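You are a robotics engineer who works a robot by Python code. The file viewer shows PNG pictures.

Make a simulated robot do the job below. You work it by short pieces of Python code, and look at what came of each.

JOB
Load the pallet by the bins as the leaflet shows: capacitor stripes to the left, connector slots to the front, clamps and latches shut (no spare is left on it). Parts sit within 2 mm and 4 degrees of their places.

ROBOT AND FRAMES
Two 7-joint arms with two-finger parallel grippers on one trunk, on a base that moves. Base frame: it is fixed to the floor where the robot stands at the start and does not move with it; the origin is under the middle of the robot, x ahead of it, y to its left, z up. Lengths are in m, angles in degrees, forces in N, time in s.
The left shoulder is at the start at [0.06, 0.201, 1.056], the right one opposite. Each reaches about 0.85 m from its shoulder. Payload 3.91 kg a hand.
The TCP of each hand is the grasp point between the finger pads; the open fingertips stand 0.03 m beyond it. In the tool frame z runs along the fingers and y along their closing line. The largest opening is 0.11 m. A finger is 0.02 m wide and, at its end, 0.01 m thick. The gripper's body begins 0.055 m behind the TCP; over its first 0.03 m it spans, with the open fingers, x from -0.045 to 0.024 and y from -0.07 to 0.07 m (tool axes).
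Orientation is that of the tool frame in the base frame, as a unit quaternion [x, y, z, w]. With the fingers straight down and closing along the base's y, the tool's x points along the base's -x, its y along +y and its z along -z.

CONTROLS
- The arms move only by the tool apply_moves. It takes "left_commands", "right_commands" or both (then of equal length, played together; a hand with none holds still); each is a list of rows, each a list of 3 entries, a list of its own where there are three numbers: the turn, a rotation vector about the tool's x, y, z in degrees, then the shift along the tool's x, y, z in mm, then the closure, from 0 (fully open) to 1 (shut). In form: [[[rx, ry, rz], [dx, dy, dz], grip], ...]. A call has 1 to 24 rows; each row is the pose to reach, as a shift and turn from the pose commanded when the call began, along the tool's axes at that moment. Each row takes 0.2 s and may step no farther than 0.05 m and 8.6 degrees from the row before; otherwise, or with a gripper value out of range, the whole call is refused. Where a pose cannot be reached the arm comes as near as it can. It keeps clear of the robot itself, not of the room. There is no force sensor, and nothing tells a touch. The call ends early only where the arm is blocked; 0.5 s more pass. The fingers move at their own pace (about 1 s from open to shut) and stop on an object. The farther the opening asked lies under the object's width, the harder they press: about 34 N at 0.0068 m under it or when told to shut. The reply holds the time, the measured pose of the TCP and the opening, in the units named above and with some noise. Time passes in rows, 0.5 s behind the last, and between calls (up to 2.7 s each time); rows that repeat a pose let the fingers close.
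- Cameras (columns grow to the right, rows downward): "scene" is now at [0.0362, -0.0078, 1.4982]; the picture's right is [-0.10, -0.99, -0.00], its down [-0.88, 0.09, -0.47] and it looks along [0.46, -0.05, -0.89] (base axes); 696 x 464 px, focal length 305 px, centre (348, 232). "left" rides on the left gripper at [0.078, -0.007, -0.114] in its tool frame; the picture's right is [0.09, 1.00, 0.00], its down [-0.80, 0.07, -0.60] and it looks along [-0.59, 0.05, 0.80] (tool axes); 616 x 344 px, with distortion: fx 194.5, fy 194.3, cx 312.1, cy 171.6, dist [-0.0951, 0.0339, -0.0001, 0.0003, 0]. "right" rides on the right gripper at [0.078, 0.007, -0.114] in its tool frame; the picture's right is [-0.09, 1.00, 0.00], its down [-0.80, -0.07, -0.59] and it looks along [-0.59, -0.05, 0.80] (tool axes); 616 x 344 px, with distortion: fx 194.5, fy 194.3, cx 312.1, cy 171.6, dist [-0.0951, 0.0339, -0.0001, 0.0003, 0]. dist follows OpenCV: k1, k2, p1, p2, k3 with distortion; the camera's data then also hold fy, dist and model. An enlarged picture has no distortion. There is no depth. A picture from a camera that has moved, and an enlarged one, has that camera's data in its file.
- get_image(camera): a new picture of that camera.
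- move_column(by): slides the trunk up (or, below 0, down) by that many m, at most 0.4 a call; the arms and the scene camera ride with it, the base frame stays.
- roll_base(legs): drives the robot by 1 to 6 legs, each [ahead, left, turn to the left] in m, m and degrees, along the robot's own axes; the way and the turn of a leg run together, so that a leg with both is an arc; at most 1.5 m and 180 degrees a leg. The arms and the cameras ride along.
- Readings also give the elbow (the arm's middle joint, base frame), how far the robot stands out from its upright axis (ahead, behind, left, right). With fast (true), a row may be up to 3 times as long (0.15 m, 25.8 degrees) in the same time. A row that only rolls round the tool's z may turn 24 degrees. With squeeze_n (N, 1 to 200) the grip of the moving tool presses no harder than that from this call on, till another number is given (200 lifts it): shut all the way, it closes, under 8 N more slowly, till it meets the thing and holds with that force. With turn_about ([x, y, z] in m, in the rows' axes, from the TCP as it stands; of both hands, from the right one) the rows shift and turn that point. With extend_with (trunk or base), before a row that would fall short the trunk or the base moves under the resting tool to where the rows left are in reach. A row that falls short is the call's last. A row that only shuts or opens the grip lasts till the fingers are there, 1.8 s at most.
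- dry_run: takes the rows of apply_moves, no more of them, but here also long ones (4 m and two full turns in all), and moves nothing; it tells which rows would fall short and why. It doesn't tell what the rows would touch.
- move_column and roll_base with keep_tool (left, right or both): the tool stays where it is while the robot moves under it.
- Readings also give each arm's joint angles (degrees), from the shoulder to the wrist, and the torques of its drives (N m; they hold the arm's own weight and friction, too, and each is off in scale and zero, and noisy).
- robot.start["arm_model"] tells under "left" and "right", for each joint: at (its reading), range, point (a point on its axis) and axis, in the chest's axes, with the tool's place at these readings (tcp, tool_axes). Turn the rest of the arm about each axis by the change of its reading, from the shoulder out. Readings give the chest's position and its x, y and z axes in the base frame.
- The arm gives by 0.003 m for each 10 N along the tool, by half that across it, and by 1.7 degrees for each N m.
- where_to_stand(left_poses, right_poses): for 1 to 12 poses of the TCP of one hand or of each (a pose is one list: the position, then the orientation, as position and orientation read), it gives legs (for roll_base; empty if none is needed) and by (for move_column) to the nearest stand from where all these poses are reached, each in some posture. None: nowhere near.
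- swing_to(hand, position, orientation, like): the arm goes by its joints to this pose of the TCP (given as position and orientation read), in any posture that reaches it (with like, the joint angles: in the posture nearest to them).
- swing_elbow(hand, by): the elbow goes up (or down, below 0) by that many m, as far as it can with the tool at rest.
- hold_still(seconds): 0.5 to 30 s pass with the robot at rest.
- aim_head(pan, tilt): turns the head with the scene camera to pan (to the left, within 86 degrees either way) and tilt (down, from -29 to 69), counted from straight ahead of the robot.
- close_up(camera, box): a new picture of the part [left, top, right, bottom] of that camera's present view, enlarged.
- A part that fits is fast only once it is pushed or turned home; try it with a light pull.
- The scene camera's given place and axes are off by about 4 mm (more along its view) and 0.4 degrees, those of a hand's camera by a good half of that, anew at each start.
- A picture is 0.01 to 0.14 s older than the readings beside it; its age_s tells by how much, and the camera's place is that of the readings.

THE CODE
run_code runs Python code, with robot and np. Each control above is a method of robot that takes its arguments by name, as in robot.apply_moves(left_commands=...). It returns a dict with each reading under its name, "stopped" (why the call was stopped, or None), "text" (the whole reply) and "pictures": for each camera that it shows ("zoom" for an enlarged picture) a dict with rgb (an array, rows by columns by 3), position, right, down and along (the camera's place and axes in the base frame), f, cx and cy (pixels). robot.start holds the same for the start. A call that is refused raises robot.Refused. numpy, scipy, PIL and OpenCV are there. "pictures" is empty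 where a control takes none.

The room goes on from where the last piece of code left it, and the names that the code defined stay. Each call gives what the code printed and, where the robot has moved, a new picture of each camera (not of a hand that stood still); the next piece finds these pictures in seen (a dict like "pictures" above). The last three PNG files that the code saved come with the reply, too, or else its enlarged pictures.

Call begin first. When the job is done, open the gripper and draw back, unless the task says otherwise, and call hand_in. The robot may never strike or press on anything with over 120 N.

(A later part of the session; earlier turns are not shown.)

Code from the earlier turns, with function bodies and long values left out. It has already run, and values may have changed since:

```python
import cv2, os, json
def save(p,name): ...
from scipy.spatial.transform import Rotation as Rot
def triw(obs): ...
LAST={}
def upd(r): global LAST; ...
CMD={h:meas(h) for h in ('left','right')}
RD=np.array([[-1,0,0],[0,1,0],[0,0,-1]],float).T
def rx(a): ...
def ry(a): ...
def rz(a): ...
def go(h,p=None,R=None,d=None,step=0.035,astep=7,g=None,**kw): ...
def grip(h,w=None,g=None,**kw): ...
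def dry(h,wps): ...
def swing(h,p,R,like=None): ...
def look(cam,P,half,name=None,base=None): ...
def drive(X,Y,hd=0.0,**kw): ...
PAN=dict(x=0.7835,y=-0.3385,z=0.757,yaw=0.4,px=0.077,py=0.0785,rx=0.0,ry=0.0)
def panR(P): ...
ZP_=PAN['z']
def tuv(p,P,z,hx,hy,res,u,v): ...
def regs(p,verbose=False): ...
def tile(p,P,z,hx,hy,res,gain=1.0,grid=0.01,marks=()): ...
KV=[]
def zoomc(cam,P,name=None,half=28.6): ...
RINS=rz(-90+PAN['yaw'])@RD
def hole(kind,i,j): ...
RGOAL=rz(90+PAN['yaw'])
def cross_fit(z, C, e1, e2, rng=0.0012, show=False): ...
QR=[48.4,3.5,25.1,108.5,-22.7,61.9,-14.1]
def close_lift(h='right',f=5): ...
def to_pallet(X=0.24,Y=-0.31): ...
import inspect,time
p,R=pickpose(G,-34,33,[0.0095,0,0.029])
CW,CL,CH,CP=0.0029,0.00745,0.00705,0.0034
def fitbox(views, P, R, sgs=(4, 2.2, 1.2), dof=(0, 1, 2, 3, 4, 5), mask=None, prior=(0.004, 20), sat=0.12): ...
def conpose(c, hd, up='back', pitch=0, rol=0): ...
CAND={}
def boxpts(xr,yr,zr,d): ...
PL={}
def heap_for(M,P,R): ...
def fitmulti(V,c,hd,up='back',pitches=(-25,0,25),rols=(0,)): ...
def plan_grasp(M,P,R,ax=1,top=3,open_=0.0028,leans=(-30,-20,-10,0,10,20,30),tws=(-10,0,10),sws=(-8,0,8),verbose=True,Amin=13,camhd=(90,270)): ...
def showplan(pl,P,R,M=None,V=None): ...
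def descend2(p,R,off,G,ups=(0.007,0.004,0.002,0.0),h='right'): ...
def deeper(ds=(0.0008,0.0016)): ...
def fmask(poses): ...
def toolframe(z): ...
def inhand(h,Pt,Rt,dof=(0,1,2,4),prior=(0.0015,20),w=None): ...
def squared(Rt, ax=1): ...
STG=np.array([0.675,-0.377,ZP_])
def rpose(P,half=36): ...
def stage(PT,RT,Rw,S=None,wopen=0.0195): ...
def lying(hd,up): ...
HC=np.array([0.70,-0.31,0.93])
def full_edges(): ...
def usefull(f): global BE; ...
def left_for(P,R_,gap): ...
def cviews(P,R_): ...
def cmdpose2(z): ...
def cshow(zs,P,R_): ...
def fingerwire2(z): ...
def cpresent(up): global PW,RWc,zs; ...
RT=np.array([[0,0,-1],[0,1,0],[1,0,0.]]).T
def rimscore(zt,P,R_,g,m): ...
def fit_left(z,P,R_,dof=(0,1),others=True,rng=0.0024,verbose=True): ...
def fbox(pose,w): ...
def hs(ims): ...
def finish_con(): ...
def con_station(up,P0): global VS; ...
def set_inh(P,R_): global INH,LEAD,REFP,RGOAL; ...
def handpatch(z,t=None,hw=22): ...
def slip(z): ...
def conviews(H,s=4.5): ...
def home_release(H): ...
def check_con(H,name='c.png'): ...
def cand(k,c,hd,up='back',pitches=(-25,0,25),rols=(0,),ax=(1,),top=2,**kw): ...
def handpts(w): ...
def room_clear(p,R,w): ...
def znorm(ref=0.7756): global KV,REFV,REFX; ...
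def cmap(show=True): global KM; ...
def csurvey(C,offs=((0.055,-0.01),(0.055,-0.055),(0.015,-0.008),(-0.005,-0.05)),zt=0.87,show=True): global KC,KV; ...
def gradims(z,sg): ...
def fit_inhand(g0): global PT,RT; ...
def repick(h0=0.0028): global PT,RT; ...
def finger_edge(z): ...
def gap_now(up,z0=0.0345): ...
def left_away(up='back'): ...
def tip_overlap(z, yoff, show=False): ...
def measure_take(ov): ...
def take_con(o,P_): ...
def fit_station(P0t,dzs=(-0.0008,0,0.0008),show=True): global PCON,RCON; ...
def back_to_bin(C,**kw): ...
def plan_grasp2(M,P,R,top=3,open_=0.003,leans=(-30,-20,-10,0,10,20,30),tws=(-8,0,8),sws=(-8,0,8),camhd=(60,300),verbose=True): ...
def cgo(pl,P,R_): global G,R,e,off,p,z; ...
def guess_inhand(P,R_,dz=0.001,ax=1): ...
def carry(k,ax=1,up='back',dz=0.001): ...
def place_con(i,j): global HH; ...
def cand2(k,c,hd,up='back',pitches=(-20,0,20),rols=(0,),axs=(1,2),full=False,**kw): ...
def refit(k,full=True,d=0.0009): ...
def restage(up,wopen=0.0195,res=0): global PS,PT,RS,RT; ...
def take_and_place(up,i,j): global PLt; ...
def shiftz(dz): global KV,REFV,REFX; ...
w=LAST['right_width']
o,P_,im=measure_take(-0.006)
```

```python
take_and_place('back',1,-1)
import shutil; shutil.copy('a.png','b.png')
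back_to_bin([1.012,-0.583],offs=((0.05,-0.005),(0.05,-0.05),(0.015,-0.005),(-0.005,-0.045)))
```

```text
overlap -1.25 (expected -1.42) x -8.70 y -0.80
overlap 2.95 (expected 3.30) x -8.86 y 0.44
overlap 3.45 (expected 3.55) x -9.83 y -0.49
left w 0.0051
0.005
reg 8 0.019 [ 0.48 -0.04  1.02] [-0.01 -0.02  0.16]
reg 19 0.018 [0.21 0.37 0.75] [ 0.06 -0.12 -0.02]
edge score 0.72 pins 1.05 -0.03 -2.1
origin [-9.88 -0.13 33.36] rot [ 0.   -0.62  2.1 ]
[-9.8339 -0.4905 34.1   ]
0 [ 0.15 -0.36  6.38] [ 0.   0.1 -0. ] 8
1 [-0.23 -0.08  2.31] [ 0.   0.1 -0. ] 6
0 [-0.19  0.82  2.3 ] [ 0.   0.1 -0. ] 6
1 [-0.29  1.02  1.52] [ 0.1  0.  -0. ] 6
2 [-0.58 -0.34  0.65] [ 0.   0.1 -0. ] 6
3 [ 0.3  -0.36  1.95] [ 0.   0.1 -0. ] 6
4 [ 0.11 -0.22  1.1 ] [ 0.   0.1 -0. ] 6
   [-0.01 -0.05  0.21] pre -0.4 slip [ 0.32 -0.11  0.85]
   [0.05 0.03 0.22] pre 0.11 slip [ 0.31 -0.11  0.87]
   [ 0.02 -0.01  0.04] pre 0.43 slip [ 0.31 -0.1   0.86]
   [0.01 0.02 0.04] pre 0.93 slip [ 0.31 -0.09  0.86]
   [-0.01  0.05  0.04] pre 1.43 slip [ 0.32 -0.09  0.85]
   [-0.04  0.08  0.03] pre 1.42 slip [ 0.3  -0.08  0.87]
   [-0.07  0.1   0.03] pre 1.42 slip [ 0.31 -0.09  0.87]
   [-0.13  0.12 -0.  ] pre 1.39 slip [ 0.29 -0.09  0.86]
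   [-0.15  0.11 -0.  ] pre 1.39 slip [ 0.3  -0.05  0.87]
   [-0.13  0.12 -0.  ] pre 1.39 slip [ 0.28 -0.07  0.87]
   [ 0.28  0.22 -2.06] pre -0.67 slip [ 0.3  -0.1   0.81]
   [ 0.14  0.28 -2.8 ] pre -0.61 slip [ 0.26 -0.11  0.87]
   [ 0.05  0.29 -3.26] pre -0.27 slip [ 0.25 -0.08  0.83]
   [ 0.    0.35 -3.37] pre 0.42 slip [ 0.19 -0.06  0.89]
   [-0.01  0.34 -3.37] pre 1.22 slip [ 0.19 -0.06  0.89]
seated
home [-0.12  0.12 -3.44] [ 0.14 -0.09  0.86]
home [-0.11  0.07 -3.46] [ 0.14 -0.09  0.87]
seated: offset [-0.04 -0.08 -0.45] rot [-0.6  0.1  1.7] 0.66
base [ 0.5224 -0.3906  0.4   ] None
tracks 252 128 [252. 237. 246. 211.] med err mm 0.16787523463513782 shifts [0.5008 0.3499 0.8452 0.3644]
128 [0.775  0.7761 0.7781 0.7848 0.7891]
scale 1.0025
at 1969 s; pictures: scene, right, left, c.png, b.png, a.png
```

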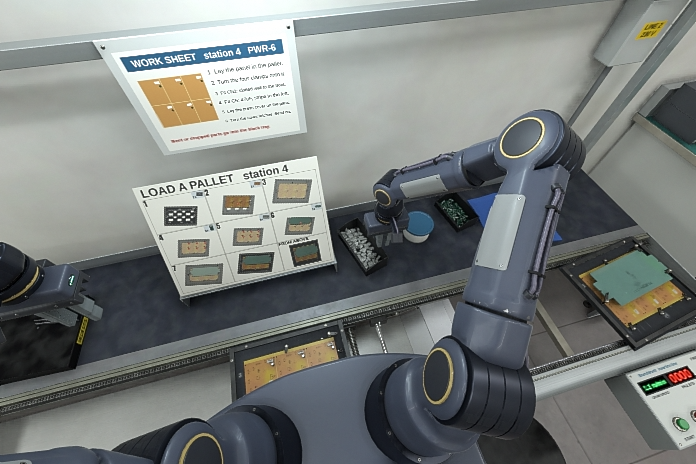

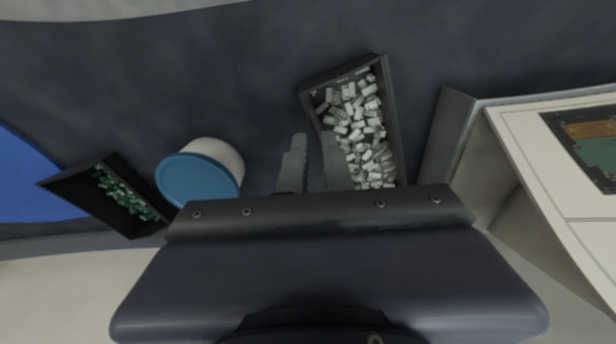

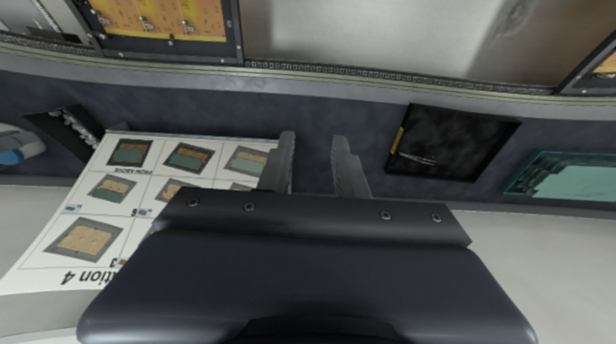

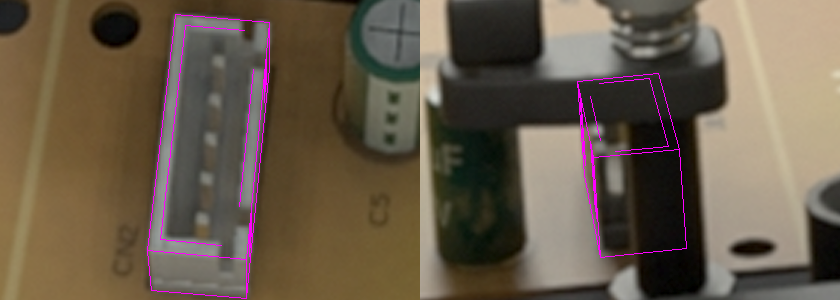

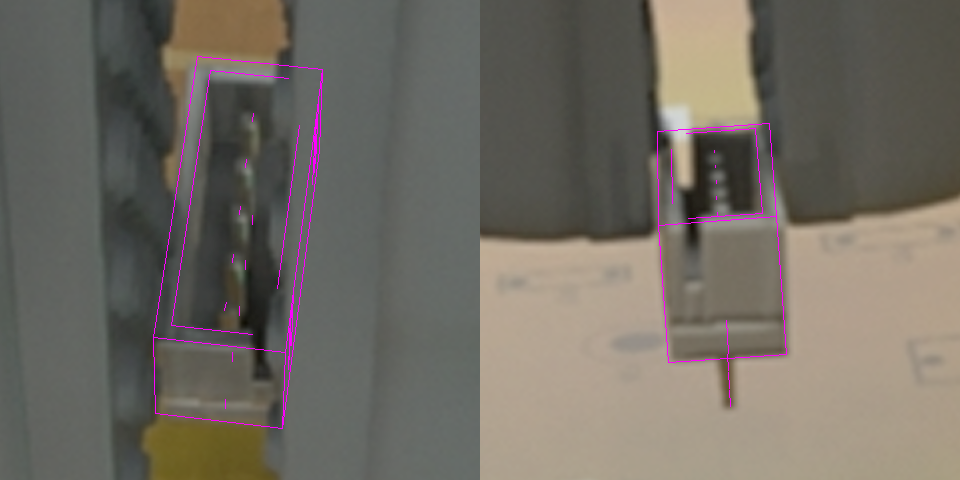

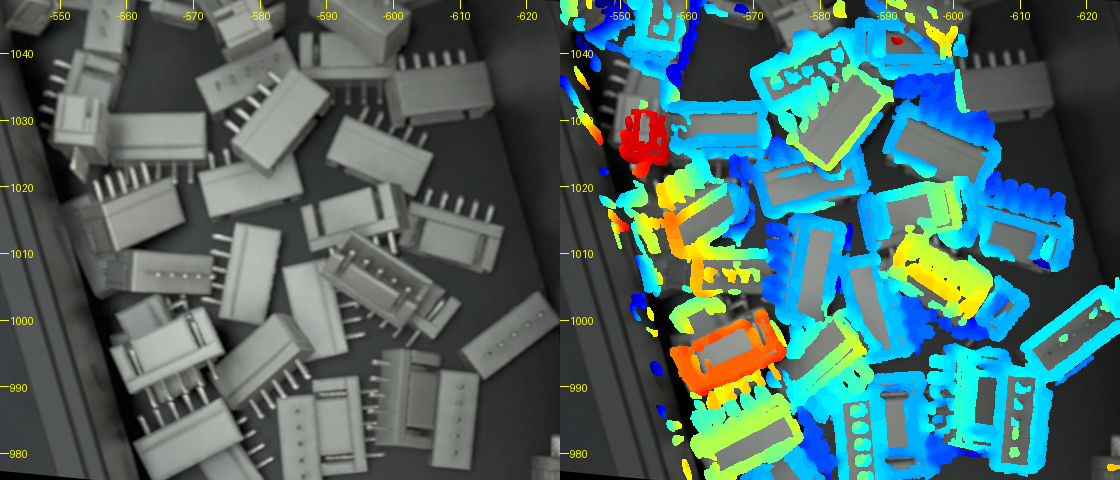

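```python
usefull(False); zz=[]
for c,hd in (([1.0275,-0.564,0.7735],180),([1.0075,-0.579,0.7735],80),([1.002,-0.5875,0.7735],-75)):
    P_,R_,s=fitbox(KV,*conpose(c,hd)); zz.append((P_+R_@[0,0,CH/2])[2]); print(round(zz[-1],4),round(s,2))
shiftz(0.7727-np.median(zz))
im=cand2('T',[1.030,-0.583,0.778],50,pitches=(-15,0,15),axs=(2,))
PL['T1']=[(x[0],x[1],x[2],dict(x[3],ax=1)) for x in plan_grasp(KM,*CAND['T'],ax=1,top=4,camhd=(60,300),leans=(-25,-18,-10,-5,0,5,10,18,25),tws=(-8,0,8),sws=(-10,-5,0,5,10),Amin=12)]
save(im,'b.png'); save(showplan(PL['T1'][0],*CAND['T'])[:330],'a.png')
```

```text
0.7744 0.68
0.7743 0.76
0.7751 0.68
T [ 1.0304 -0.5829  0.7781] [[0.1, 0.05, 0.99], [-0.77, 0.64, 0.05], [-0.63, -0.77, 0.1]] 0.75
   -1.28 th=0.0 tw=0.0 sw=0.0 tx=-5.0 tz=28.5 A=4.0 cl=-3.8 wall=9.0 room=6.5 camhd=140.4 w=12.9 ax=2.0
   -2.69 th=-10.0 tw=0.0 sw=10.0 tx=7.0 tz=29.0 A=17.3 cl=-3.7 wall=6.9 room=12.6 camhd=230.1 w=18.1
   -2.75 th=-18.0 tw=-8.0 sw=10.0 tx=7.0 tz=28.5 A=17.5 cl=-3.4 wall=6.3 room=19.8 camhd=230.1 w=18.5
   -2.8 th=-25.0 tw=0.0 sw=5.0 tx=8.0 tz=29.0 A=17.5 cl=-4.0 wall=2.1 room=22.4 camhd=230.1 w=18.0
   -2.87 th=-18.0 tw=0.0 sw=10.0 tx=7.0 tz=29.5 A=14.6 cl=-3.6 wall=7.4 room=21.0 camhd=230.1 w=18.1
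at 1969 s; pictures: b.png, a.png
```

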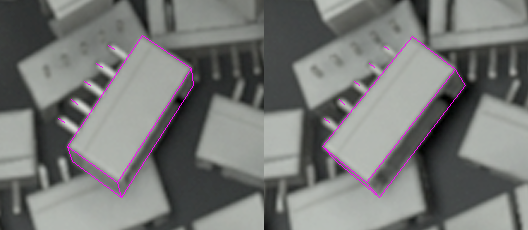

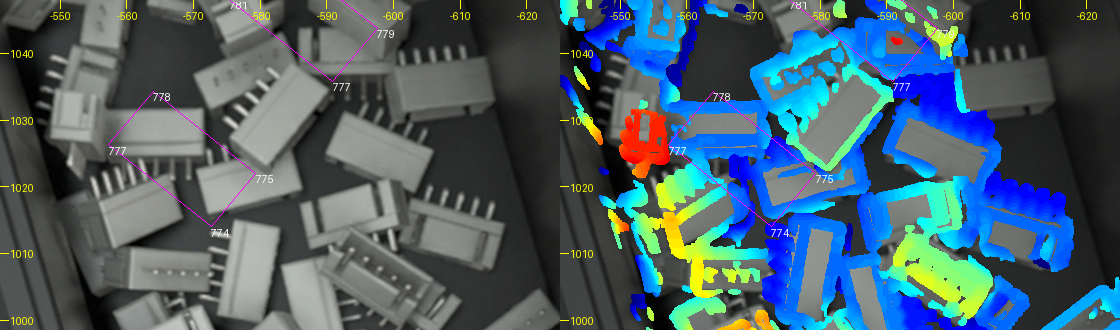

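```python
im1=cand2('I',[1.0057,-0.598,0.780],-33,pitches=(105,118,130),axs=(),full=True); im1=refit('I')
PL['I']=[(x[0],x[1],x[2],dict(x[3],ax=1)) for x in plan_grasp(KM,*CAND['I'],ax=1,top=4,camhd=(60,300),leans=(-25,-18,-10,-5,0,5,10,18,25),tws=(-8,0,8),sws=(-10,-5,0,5,10),Amin=11)]
im2=cand2('H2',[0.995,-0.566,0.784],-155,'front',pitches=(0,),axs=(2,),full=True)
save(im1,'b.png'); save(showplan(PL['I'][0],*CAND['I'])[100:450],'a.png')
```

```text
I [ 1.0062 -0.5983  0.7799] [[0.74, -0.46, -0.49], [0.53, 0.85, 0.01], [0.41, -0.26, 0.87]] 0.63
I [ 1.0068 -0.5972  0.78  ] [[0.73, -0.45, -0.5], [0.53, 0.85, 0.01], [0.42, -0.27, 0.86]] 0.656
   3.56 th=-18.0 tw=0.0 sw=0.0 tx=5.0 tz=30.0 A=22.3 cl=1.6 wall=2.1 room=14.7 camhd=148.0 w=17.7
   3.43 th=-10.0 tw=0.0 sw=0.0 tx=5.0 tz=30.5 A=18.3 cl=2.1 wall=1.3 room=23.1 camhd=148.0 w=17.7
   3.42 th=5.0 tw=0.0 sw=0.0 tx=-5.0 tz=30.5 A=18.3 cl=1.8 wall=2.6 room=32.1 camhd=148.0 w=17.7
   3.42 th=10.0 tw=0.0 sw=0.0 tx=-7.0 tz=30.5 A=16.2 cl=2.2 wall=1.7 room=28.4 camhd=148.0 w=17.7
H2 [ 0.9954 -0.5661  0.7844] [[0.0, 0.03, -1.0], [-0.41, 0.91, 0.02], [0.91, 0.41, 0.01]] 0.717
   1.54 th=0.0 tw=0.0 sw=-8.0 tx=6.0 tz=29.5 A=4.0 cl=-0.4 wall=5.4 room=29.7 camhd=114.2 w=13.7 ax=2.0
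at 1969 s; pictures: b.png, a.png
```

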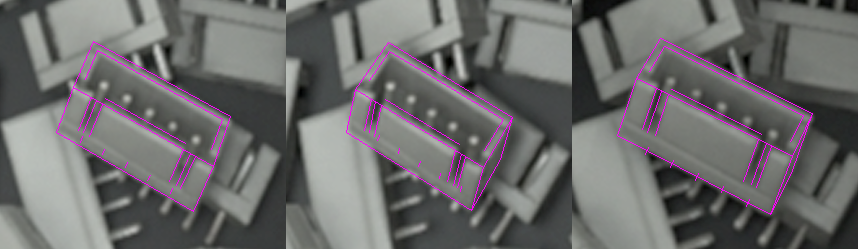

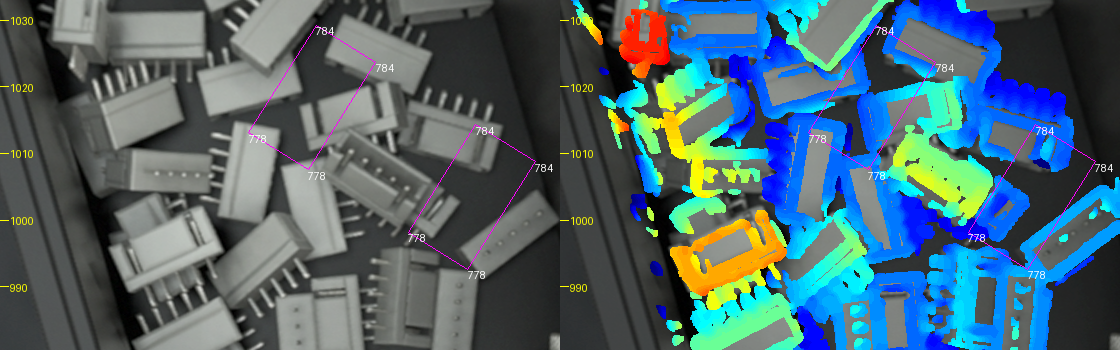

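```python
cgo(PL['I'][0],*CAND['I'])
```

```text
regref 46 65 rms 0.1975 [-0.73 -0.   -0.03]
regref 45 64 rms 0.225 [-0.3   0.22  0.15]
up 0.007 err [-0.07 -0.53 -0.17] 35
up 0.004 err [0.26 0.28 0.34] 30
up 0.002 err [ 0.59 -0.93 -0.03] 29
up 0.0 err [-0.81  0.34 -0.11] 25
0.0168
at 1978 s; pictures: scene, right, a.png
```

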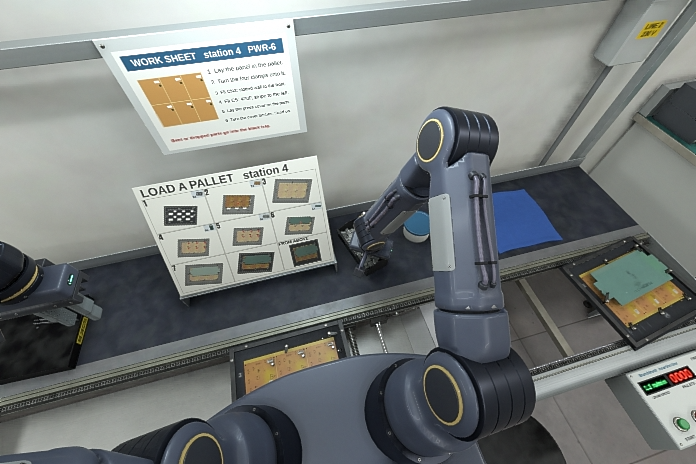

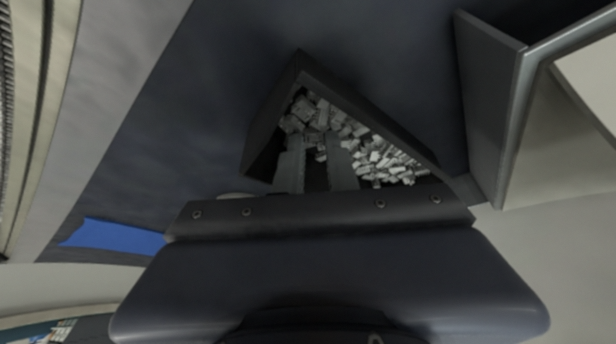

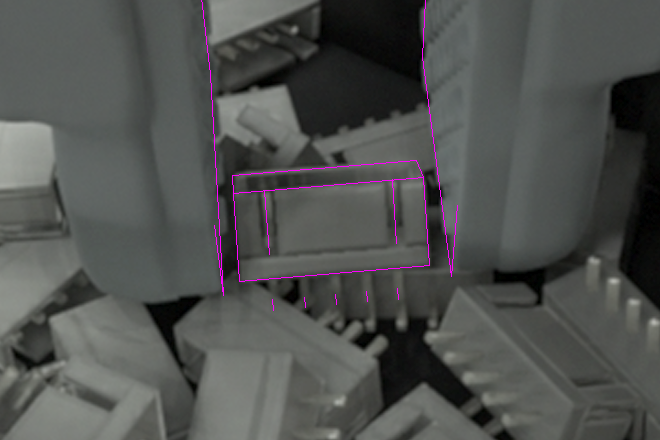

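```python
z=close_lift(); w=LAST['right_width']
if 0.0135<w<0.0153:
    g0=guess_inhand(*CAND['I'],dz=0.0); print(g0[1].T.round(2)); to_pallet()
    go('right',STG+[0,-0.04,0.16],rz(90)@RD); go('right',STG+[0,0,0.075]); usefull(True); fit_inhand(g0); usefull(False)
```

```text
w 0.0147 0.0147
0.0147
[[-0.67 -0.    0.75]
 [ 0.    1.    0.  ]
 [-0.75  0.   -0.67]]
base [ 0.2389 -0.3089  0.1   ] None
in hand centre [ 4.02 -0.03 30.02] [[-0.68, -0.0, 0.73], [-0.0, 1.0, 0.0], [-0.73, 0.0, -0.68]] 0.74 guess [ 5.  0. 30.]
at 1994 s; pictures: scene, right, left, a.png, b.png
```

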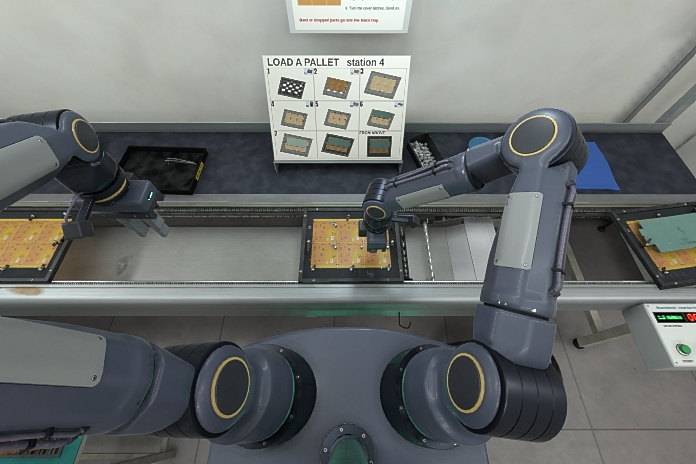

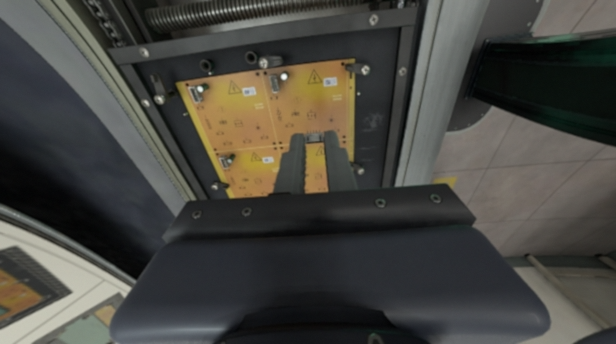

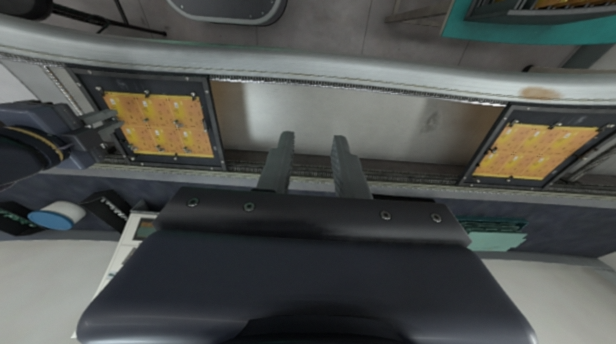

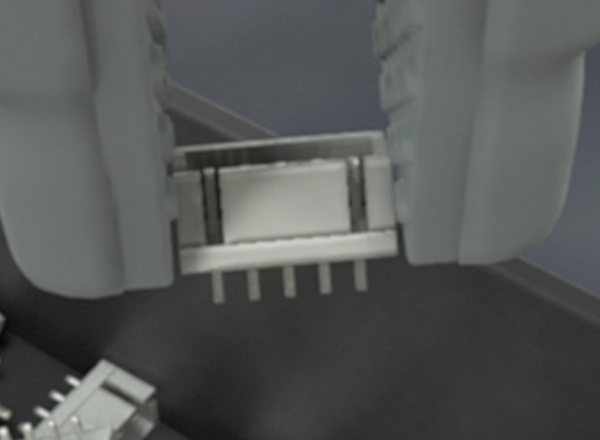

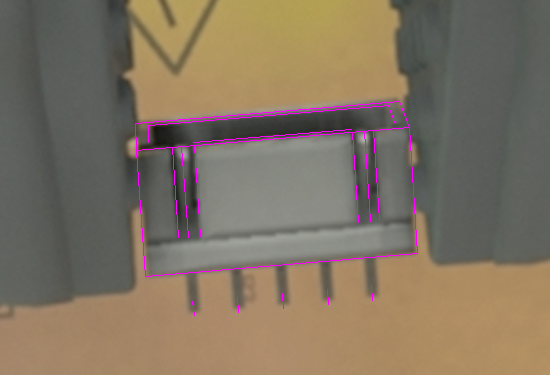

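```python
restage('front',res=25); repick(h0=0.0026); print(RT.T.round(2))
R_lf=rx(-45)@RD
t=dry('left',[(HC+[0,0.10,0.10],R_lf),(HC+[0,0.02,0.02],R_lf),([0.69,-0.27,0.93],RINS)]); print(t)
if 'every row' in t:
    cpresent('front'); o,P_,im=measure_take(-0.006); save(im,'a.png')
```

```text
hand z [ 0.   -0.31 -0.95] top [-0.    0.91  0.42]
lowest fingertip above panel -0.6
0.01 [-1.64 -0.38 11.63] 8
0.003 [0.48 0.1  3.11] 7
0.0012 [ 0.37 -0.21  2.67] 7
0.0002 [0.06 0.3  0.9 ] 7
staged [ 0.6754 -0.3765  0.0029] [0.029 1.    0.   ] 0.753
w 0.0146 origin in hand [ 8.54 -0.09 28.41] 0.78
[[ 0.  0.  1.]
 [-0. -1.  0.]
 [ 1.  0. -0.]]
every row is in reach
[1.1, 45.0, 5.1, 105.9, 39.5, 34.5, -31.5] [27.3, 56.2, 39.6, 103.9, -14.5, 28.9, 100.5]
overlap -4.40 (expected -6.00) x -7.75 y -0.51
at 2026 s; pictures: scene, right, left, c.png, a.png
```

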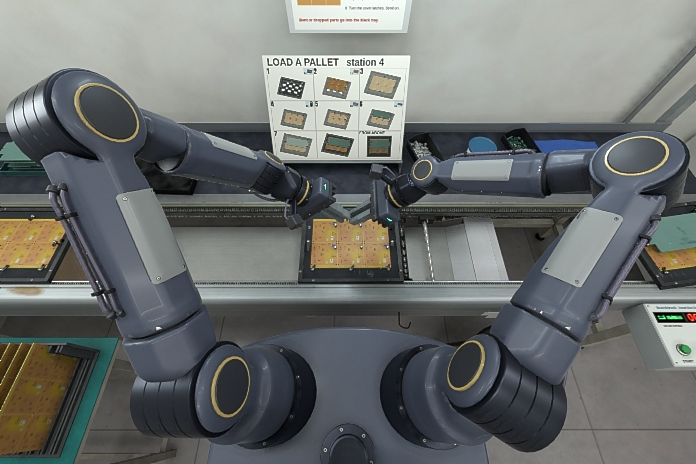

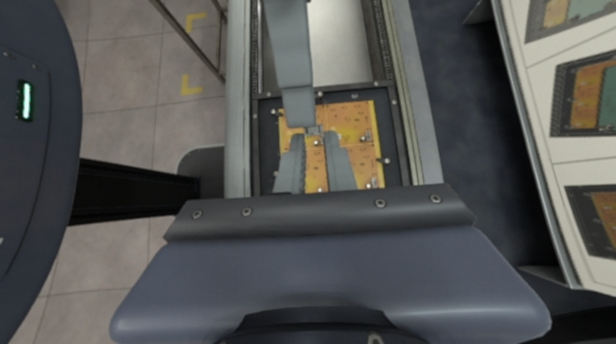

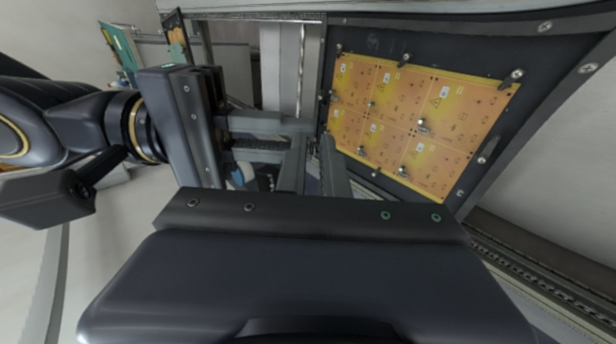

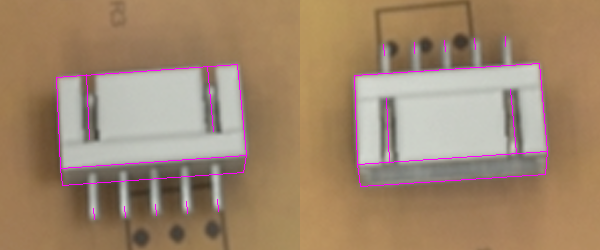

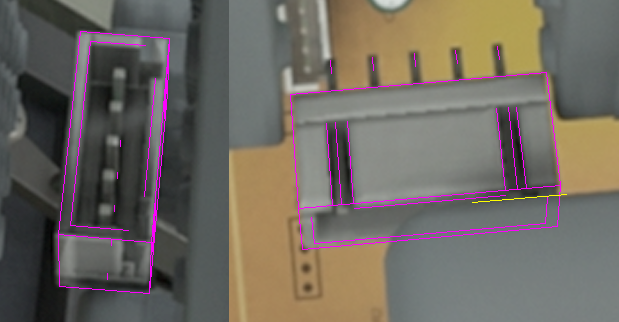

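```python
exec(inspect.getsource(fit_station).replace('0.004*a*a','0.05*a*a'))
take_and_place('front',1,0)
```

```text
overlap -2.15 (expected -1.34) x -9.09 y -0.96
overlap 3.05 (expected 3.21) x -9.02 y 0.44
overlap 4.20 (expected 3.58) x -9.32 y 0.24
left w 0.0056
0.0053
reg 6 0.019 [-0.43  0.37 -0.26] [ 0.02 -0.07  0.14]
reg 18 0.012 [-1.14 -0.35  1.25] [ 0.05 -0.08  0.02]
edge score 0.71 pins 1.13 0.06 0.5
origin [-9.74 -0.04 33.28] rot [ 0.   -1.25 -0.51]
[-9.317   0.2442 33.35  ]
0 [-1.65 -0.72  5.89] [ 0.3  0.2 -0.3] 9
1 [ 0.63 -0.46  3.07] [ 0.2  0.1 -0.2] 7
0 [0.79 0.65 2.27] [ 0.3  0.1 -0.2] 7
1 [0.59 0.52 1.14] [ 0.3  0.1 -0.3] 8
2 [-0.56 -0.08  1.36] [ 0.2  0.1 -0.3] 7
3 [0.33 0.05 0.72] [ 0.2  0.1 -0.2] 7
   [0.01 0.32 0.38] pre 0.17 slip [ 0.01 -0.02  0.98]
   [0.02 0.45 0.24] pre 0.53 slip [ 0.01 -0.02  0.98]
   [-0.15 -0.37 -0.58] pre 0.21 slip [ 0.02 -0.02  0.99]
   [-0.14 -0.36 -0.49] pre 0.8 slip [ 0.02 -0.03  0.99]
   [-0.28  0.21 -1.22] pre 0.57 slip [ 0.02 -0.01  0.98]
   [ 0.12  0.23 -1.97] pre 0.62 slip [-0.01 -0.04  0.98]
   [ 0.01 -0.32 -2.81] pre 0.58 slip [-0.03 -0.04  0.97]
   [-0.05 -0.23 -3.18] pre 1.01 slip [-0.03 -0.03  0.97]
seated
home [-0.07 -0.27 -3.43] [-0.15  0.01  0.97]
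home [-0.06 -0.27 -3.43] [-0.15  0.02  0.97]
reg 31 0.215 [-1.31 -0.46  0.71] [ 0.02 -0.17  0.07]
seated: offset [-0.02 -0.34 -0.2 ] rot [-0.7 -0.4 -0.8] 0.73
at 2071 s; pictures: scene, right, left, b.png, a.png, c.png
```

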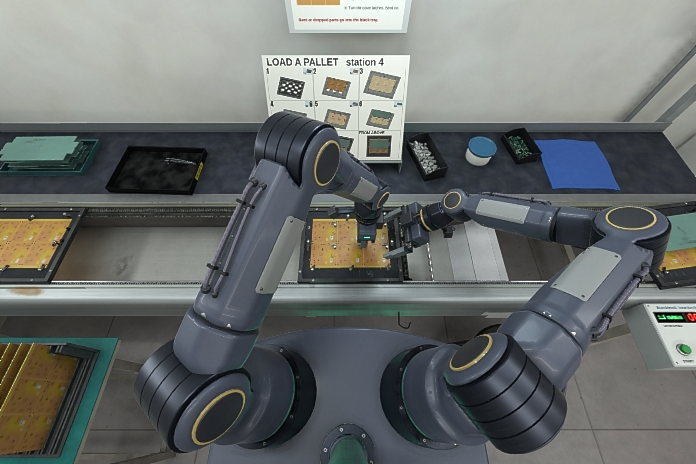

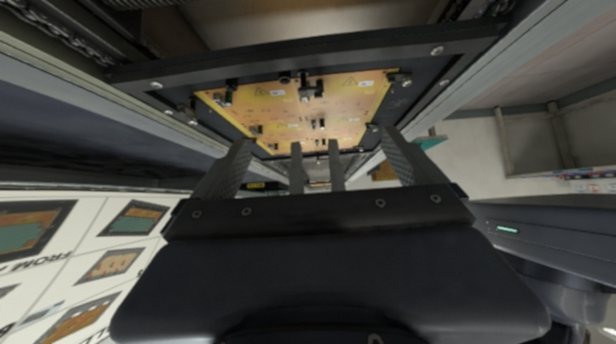

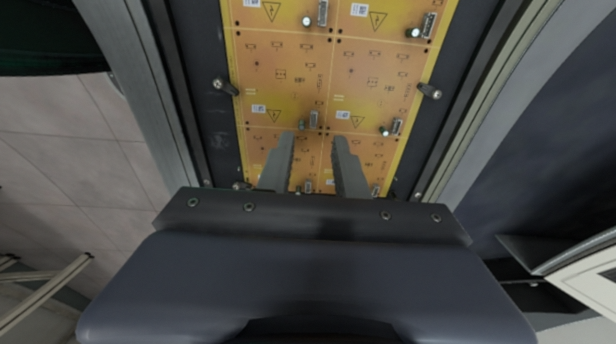

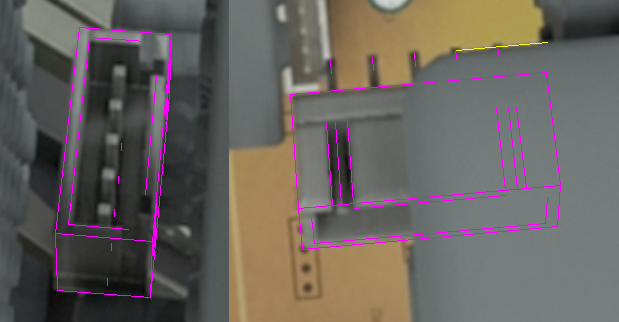

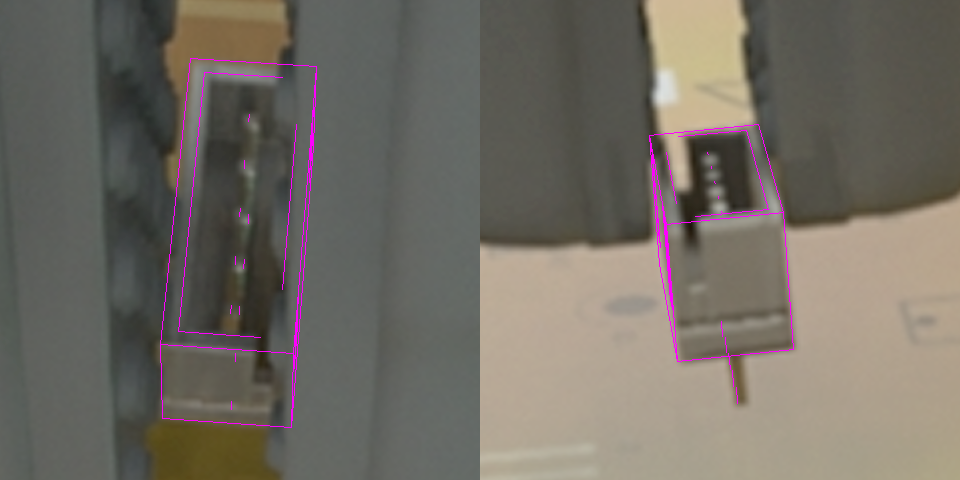

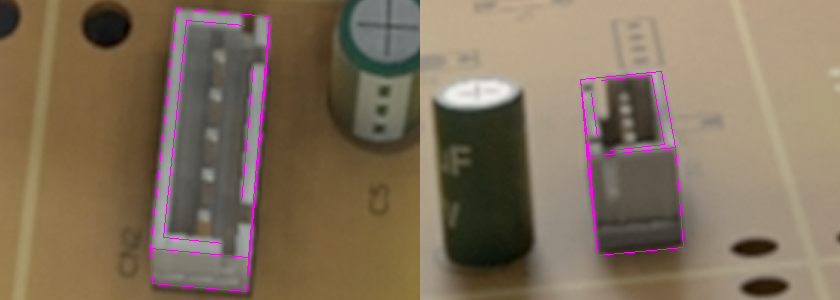

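```python
p0,R0=CMD['right']; go('right',[p0[0],p0[1]-0.06,p0[2]+0.10]); go('left',d=[0,0,0.04]); go('right',[0.66,-0.66,1.0]); grip('left',0.05)
usefull(True); ims=[]; CHK={}
for i in (0,1):
    row=[]
    for j in ((1,0,-1) if i==0 else (-1,0,1)):
        Hn=hole('N',i,j); Hc=hole('C',i,j); m=(Hn+Hc)/2; V=[]
        for o in ([0,-0.025,0.075],[-0.03,-0.045,0.075]):
            go('left',m+o,RINS); upd(robot.hold_still(seconds=0.5)); V.append(regs(zoomc('left',m+[0,0,0.004],half=34)))
        P,R_,s=fitbox(V,Hn.copy(),RGOAL,sgs=(2,1.4),prior=(0.001,4)); Rp=panR(PAN); cs=[cross_fit(z,Hc+[0,0,0.011],Rp[:,0],Rp[:,1]) for z in V]
        print((i,j),'CN2',((P-Hn)*1000).round(1),np.degrees(Rot.from_matrix(R_@RGOAL.T).as_rotvec()).round(1),round(s,2),'| C5',[(((c-Hc)*1000)[:2].round(1).tolist(),round(float(a),1)) for c,a,s in cs])
        row.append((j,tile(V[1],m,ZP_+0.006,0.013,0.017,0.000095,gain=1.4,grid=0)))
    ims.append(np.hstack([r[1] for r in sorted(row,key=lambda r:-r[0])]))
save(np.vstack(ims),'a.png')
```

```text
(0, 1) CN2 [ 0.1 -0.1  0.1] [-0.2 -1.3  0.8] 0.77 | C5 [([0.2, -0.0], -0.4), ([0.3, 0.0], -1.0)]
(0, 0) CN2 [ 0.2 -0.3  0. ] [-0.1 -1.1 -0.1] 0.78 | C5 [([-0.3, 0.1], -0.0), ([-0.2, 0.2], -0.6)]
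(0, -1) CN2 [ 0.2 -0.3  0. ] [-0.1 -0.9 -0.2] 0.77 | C5 [([0.2, -0.1], 0.4), ([0.3, -0.0], 0.4)]
(1, -1) CN2 [ 0.  -0.  -0.1] [-0.6 -1.   1.8] 0.76 | C5 [([-0.3, -0.4], 0.2), ([-0.2, -0.3], -0.3)]
(1, 0) CN2 [ 0.1 -0.2  0. ] [-0.1 -1.3 -0.4] 0.77 | C5 [([0.2, -0.4], 0.2), ([0.3, -0.3], 0.5)]
(1, 1) CN2 [ 0.3  0.1 -0. ] [-0.1 -0.9  0.7] 0.77 | C5 [([-0.2, -0.3], -0.1), ([-0.2, -0.2], -1.0)]
at 2094 s; pictures: scene, right, left, a.png
```

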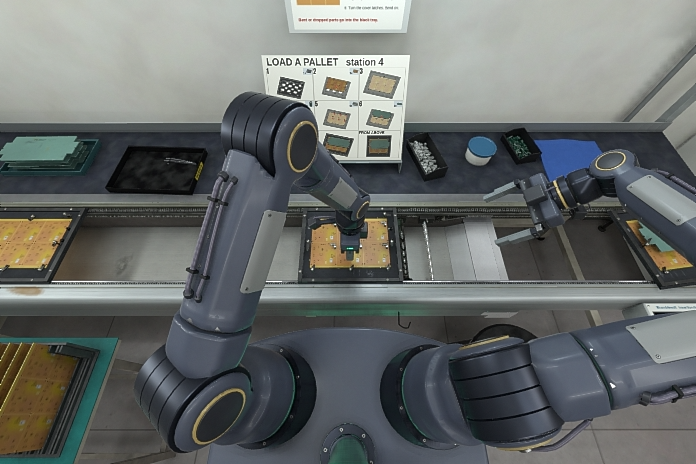

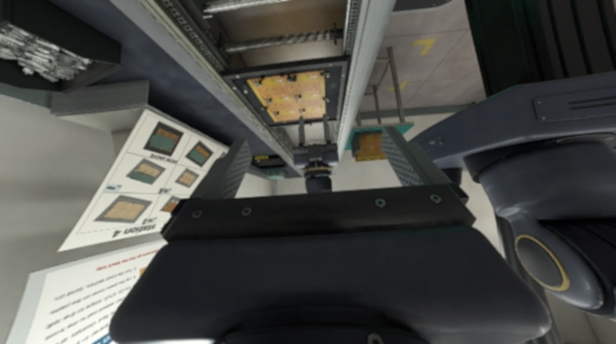

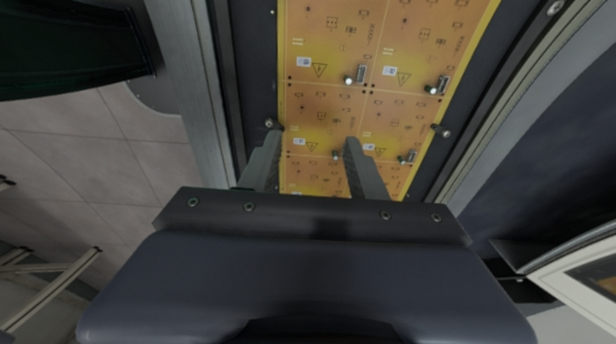

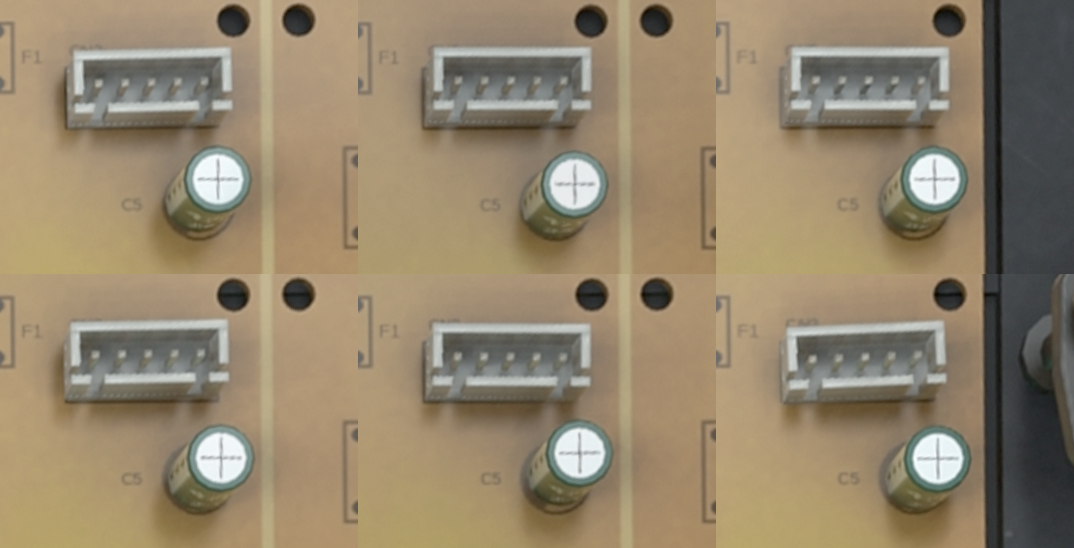

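```python
PV={}
def pview(name,C,offs,half=0.05,R_=None):
    V=[]
    for o in offs:
        go('left',np.array([C[0],C[1],ZP_])+o,RINS if R_ is None else R_); upd(robot.hold_still(seconds=0.5)); V.append(regs(look('left',[C[0],C[1],0.768],half)))
    PV[name]=V; print(name,[v['reg'] for v in V]); return V
grip('left',0.09)
pview('L',[0.70,-0.205],[[0,-0.055,0.11],[0.04,-0.10,0.11],[-0.04,-0.03,0.11]],0.04)
pview('R',[0.735,-0.425],[[0,-0.045,0.11],[-0.035,0.0,0.11],[0.03,-0.01,0.11]],0.045)
pview('RR',[0.795,-0.42],[[0,-0.045,0.11],[-0.035,0.0,0.11],[0.02,-0.01,0.11]],0.04)
save(np.vstack([np.hstack([tile(v,[0.70,-0.188],0.778,0.028,0.022,0.00012,gain=1.8) for v in PV['L']]),np.hstack([tile(v,[0.808,-0.426],0.778,0.02,0.022,0.00012,gain=1.8) for v in PV['RR']])]),'a.png')
save(np.hstack([tile(v,[0.727,-0.438],0.768,0.045,0.02,0.00012,gain=1.8) for v in PV['R']]),'b.png')
```

```text
L [18, 10, 19]
R [13, 12, 12]
RR [6, 6, 6]
at 2108 s; pictures: scene, left, a.png, b.png
```

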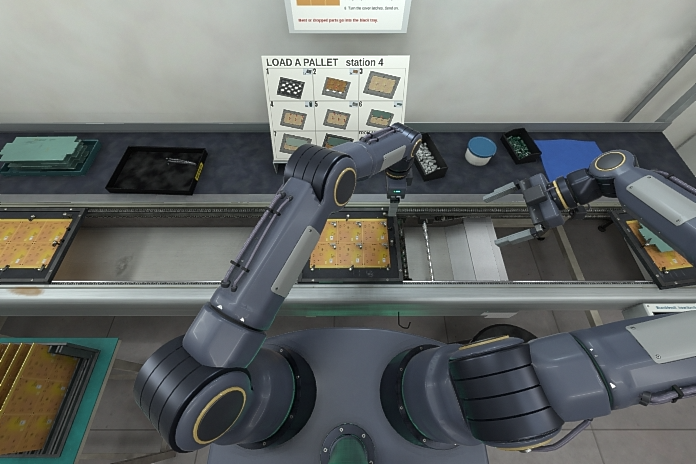

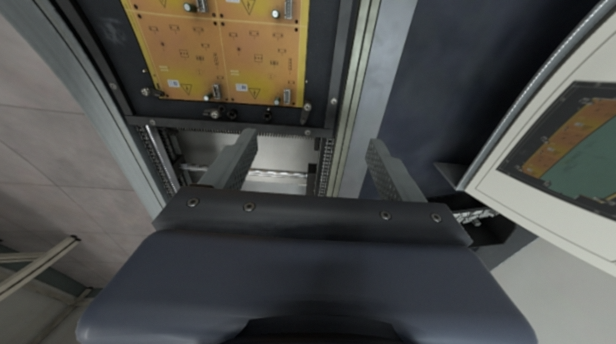

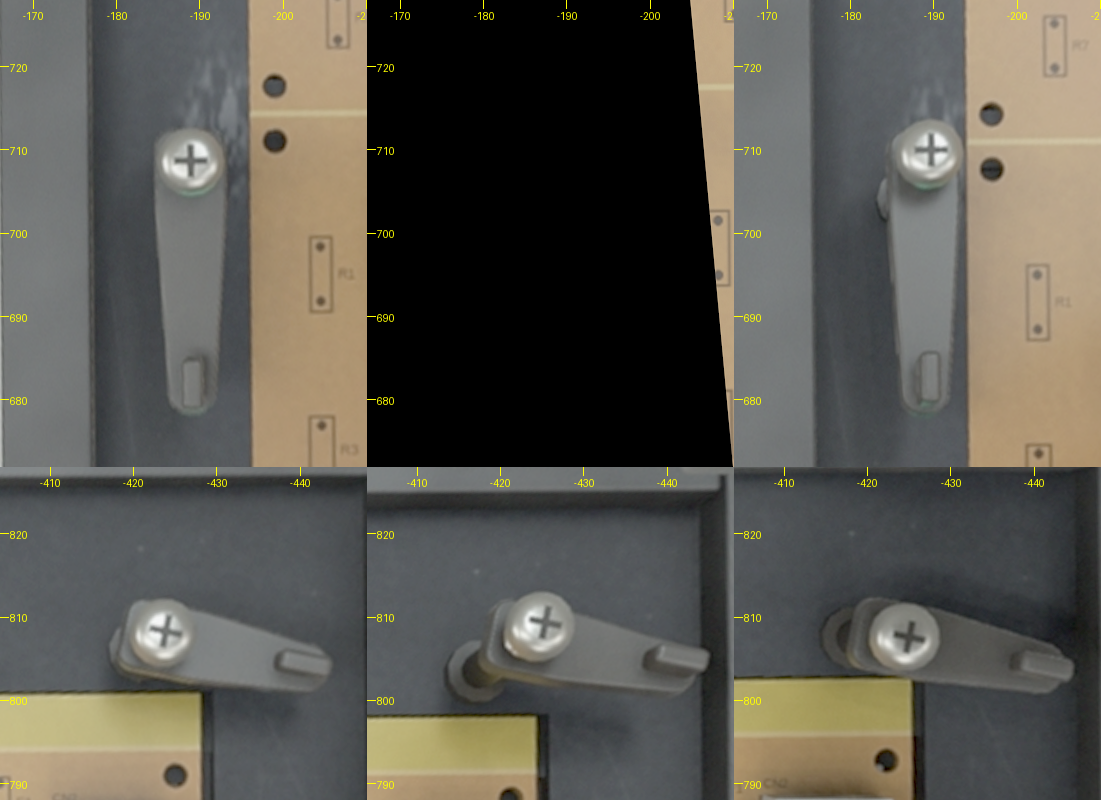

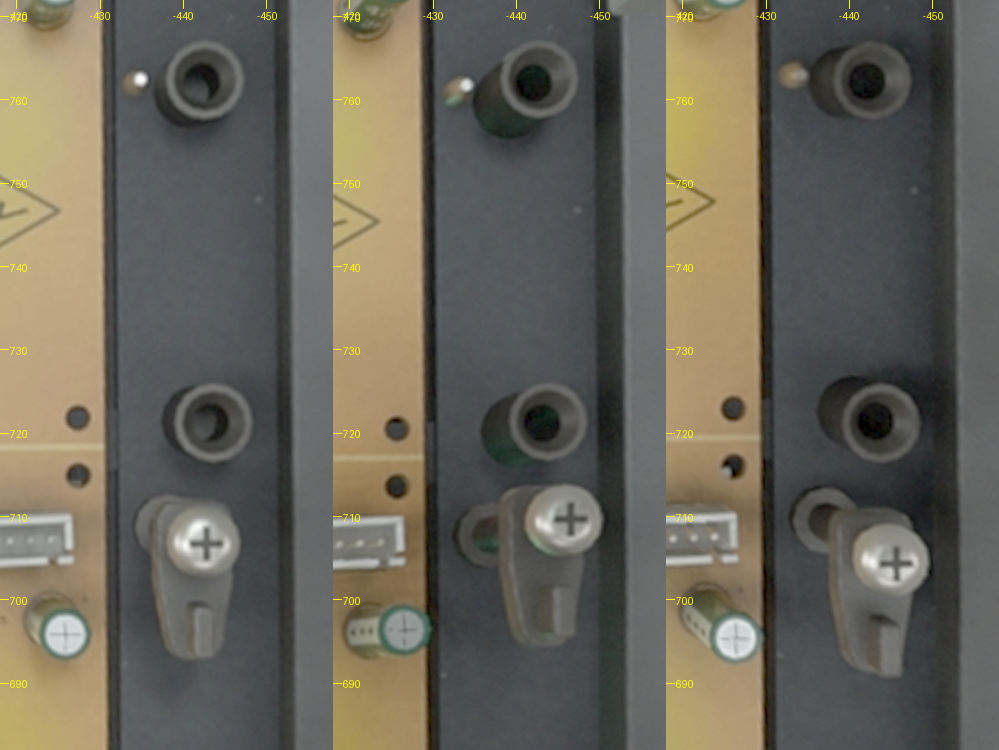

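```python
def tv(name,C,zz,hx,hy,pts,w,v0=0): return triw([tuv(v,C,zz,hx,hy,0.00012,x[0]-k*w,x[1]-v0) for k,(v,x) in enumerate(zip(PV[name],pts)) if x])
LAT={}
for nm,k,C,zz,hx,hy,w,v0,pts in (('Lscrew','L',[0.70,-0.188],0.778,0.028,0.022,367,0,[(191,160),None,(931,150)]),('Ltab','L',[0.70,-0.188],0.778,0.028,0.022,367,0,[(194,382),None,(930,377)]),('Ltip','L',[0.70,-0.188],0.778,0.028,0.022,367,0,[(193,412),None,(926,410)]),
  ('RRscrew','RR',[0.808,-0.426],0.778,0.02,0.022,367,467,[(166,632),(545,623),(909,637)]),('RRtab','RR',[0.808,-0.426],0.778,0.02,0.022,367,467,[(305,662),(684,657),(1048,665)]),
  ('Rscrew','R',[0.727,-0.438],0.768,0.045,0.02,333,0,[(206,543),(570,519),(897,563)]),('Rtab','R',[0.727,-0.438],0.768,0.045,0.02,333,0,[(203,631),(563,612),(890,651)]),
  ('B1','R',[0.727,-0.438],0.768,0.045,0.02,333,0,[(204,81),(540,80),(873,79)]),('B2','R',[0.727,-0.438],0.768,0.045,0.02,333,0,[(213,422),(548,422),(881,422)])):
    X_,e_=tv(k,C,zz,hx,hy,pts,w,v0); LAT[nm]=X_; print(nm,X_,e_)
go('left',[0.70,-0.15,1.0],RINS); go('left',[0.62,0.02,1.10],RD)
swing('right',[0.58,-0.71,1.10],RD,like=QR)
upd(robot.aim_head(pan=0,tilt=42))
z=zoomc('scene',[1.02,-0.33,0.87],half=40); save(cv2.resize(z['rgb'],None,fx=1.7,fy=1.7,interpolation=cv2.INTER_CUBIC),'a.png'); print(LAST['right_width'])
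```

```text
Lscrew [ 0.7084 -0.1889  0.7837] [0.0, 0.0]
Ltab [ 0.6823 -0.1892  0.7807] [0.0001, 0.0001]
Ltip [ 0.6787 -0.1891  0.7786] [0.0001, 0.0001]
RRscrew [ 0.8076 -0.423   0.784 ] [0.0, 0.0, 0.0]
RRtab [ 0.8042 -0.4397  0.7825] [0.0002, 0.0002, 0.0002]
Rscrew [ 0.7083 -0.4392  0.7842] [0.0001, 0.0, 0.0001]
Rtab [ 0.6981 -0.4393  0.7823] [0.0002, 0.0001, 0.0001]
B1 [ 0.7623 -0.4426  0.7684] [0.0002, 0.0001, 0.0002]
B2 [ 0.7214 -0.4436  0.7684] [0.0001, 0.0001, 0.0001]
0.1099
at 2117 s; pictures: scene, right, left, a.png
```

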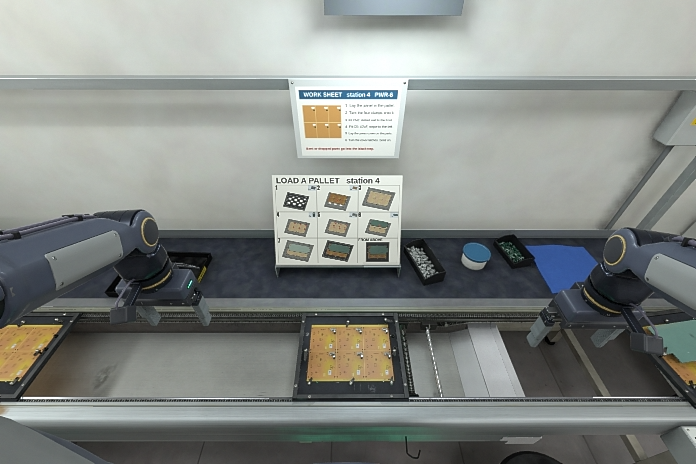

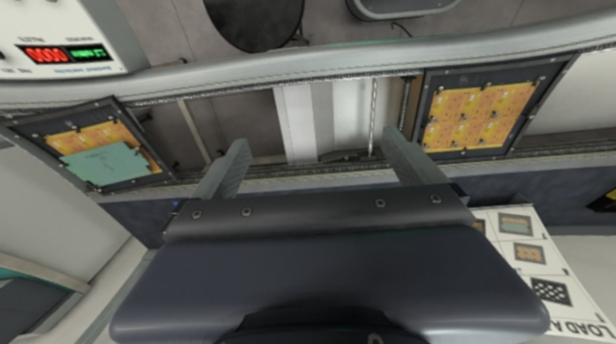

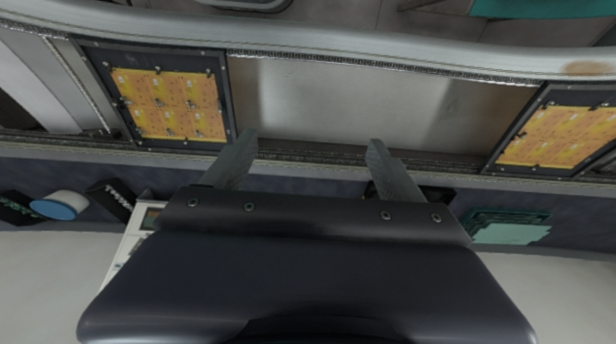

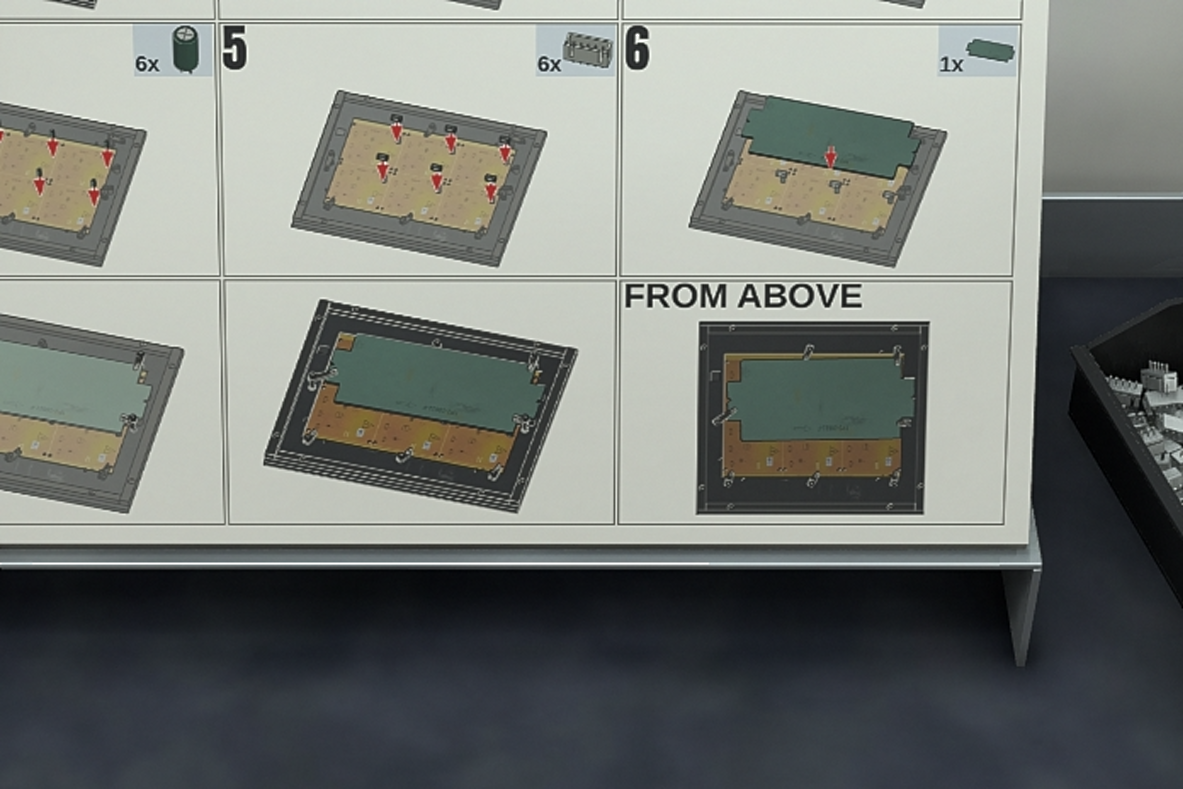

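```python
drive(0.32,-0.385)
Rv=rz(-90)@ry(-12)@RD
print(dry('right',[([0.70,-0.85,1.05],rz(-90)@RD),([0.73,-1.17,0.98],Rv)]))
go('right',[0.70,-0.85,1.05],rz(-90)@RD); go('right',[0.73,-1.17,0.98],Rv); upd(robot.hold_still(seconds=0.5))
EX=look('right',[0.73,-1.31,0.775],0.12)
save(tile(EX,[0.73,-1.31],0.775,0.125,0.155,0.0003,gain=1.5),'a.png')
```

```text
base [ 0.3192 -0.385   0.2   ] None
every row is in reach
at 2125 s; pictures: scene, right, left, a.png
```

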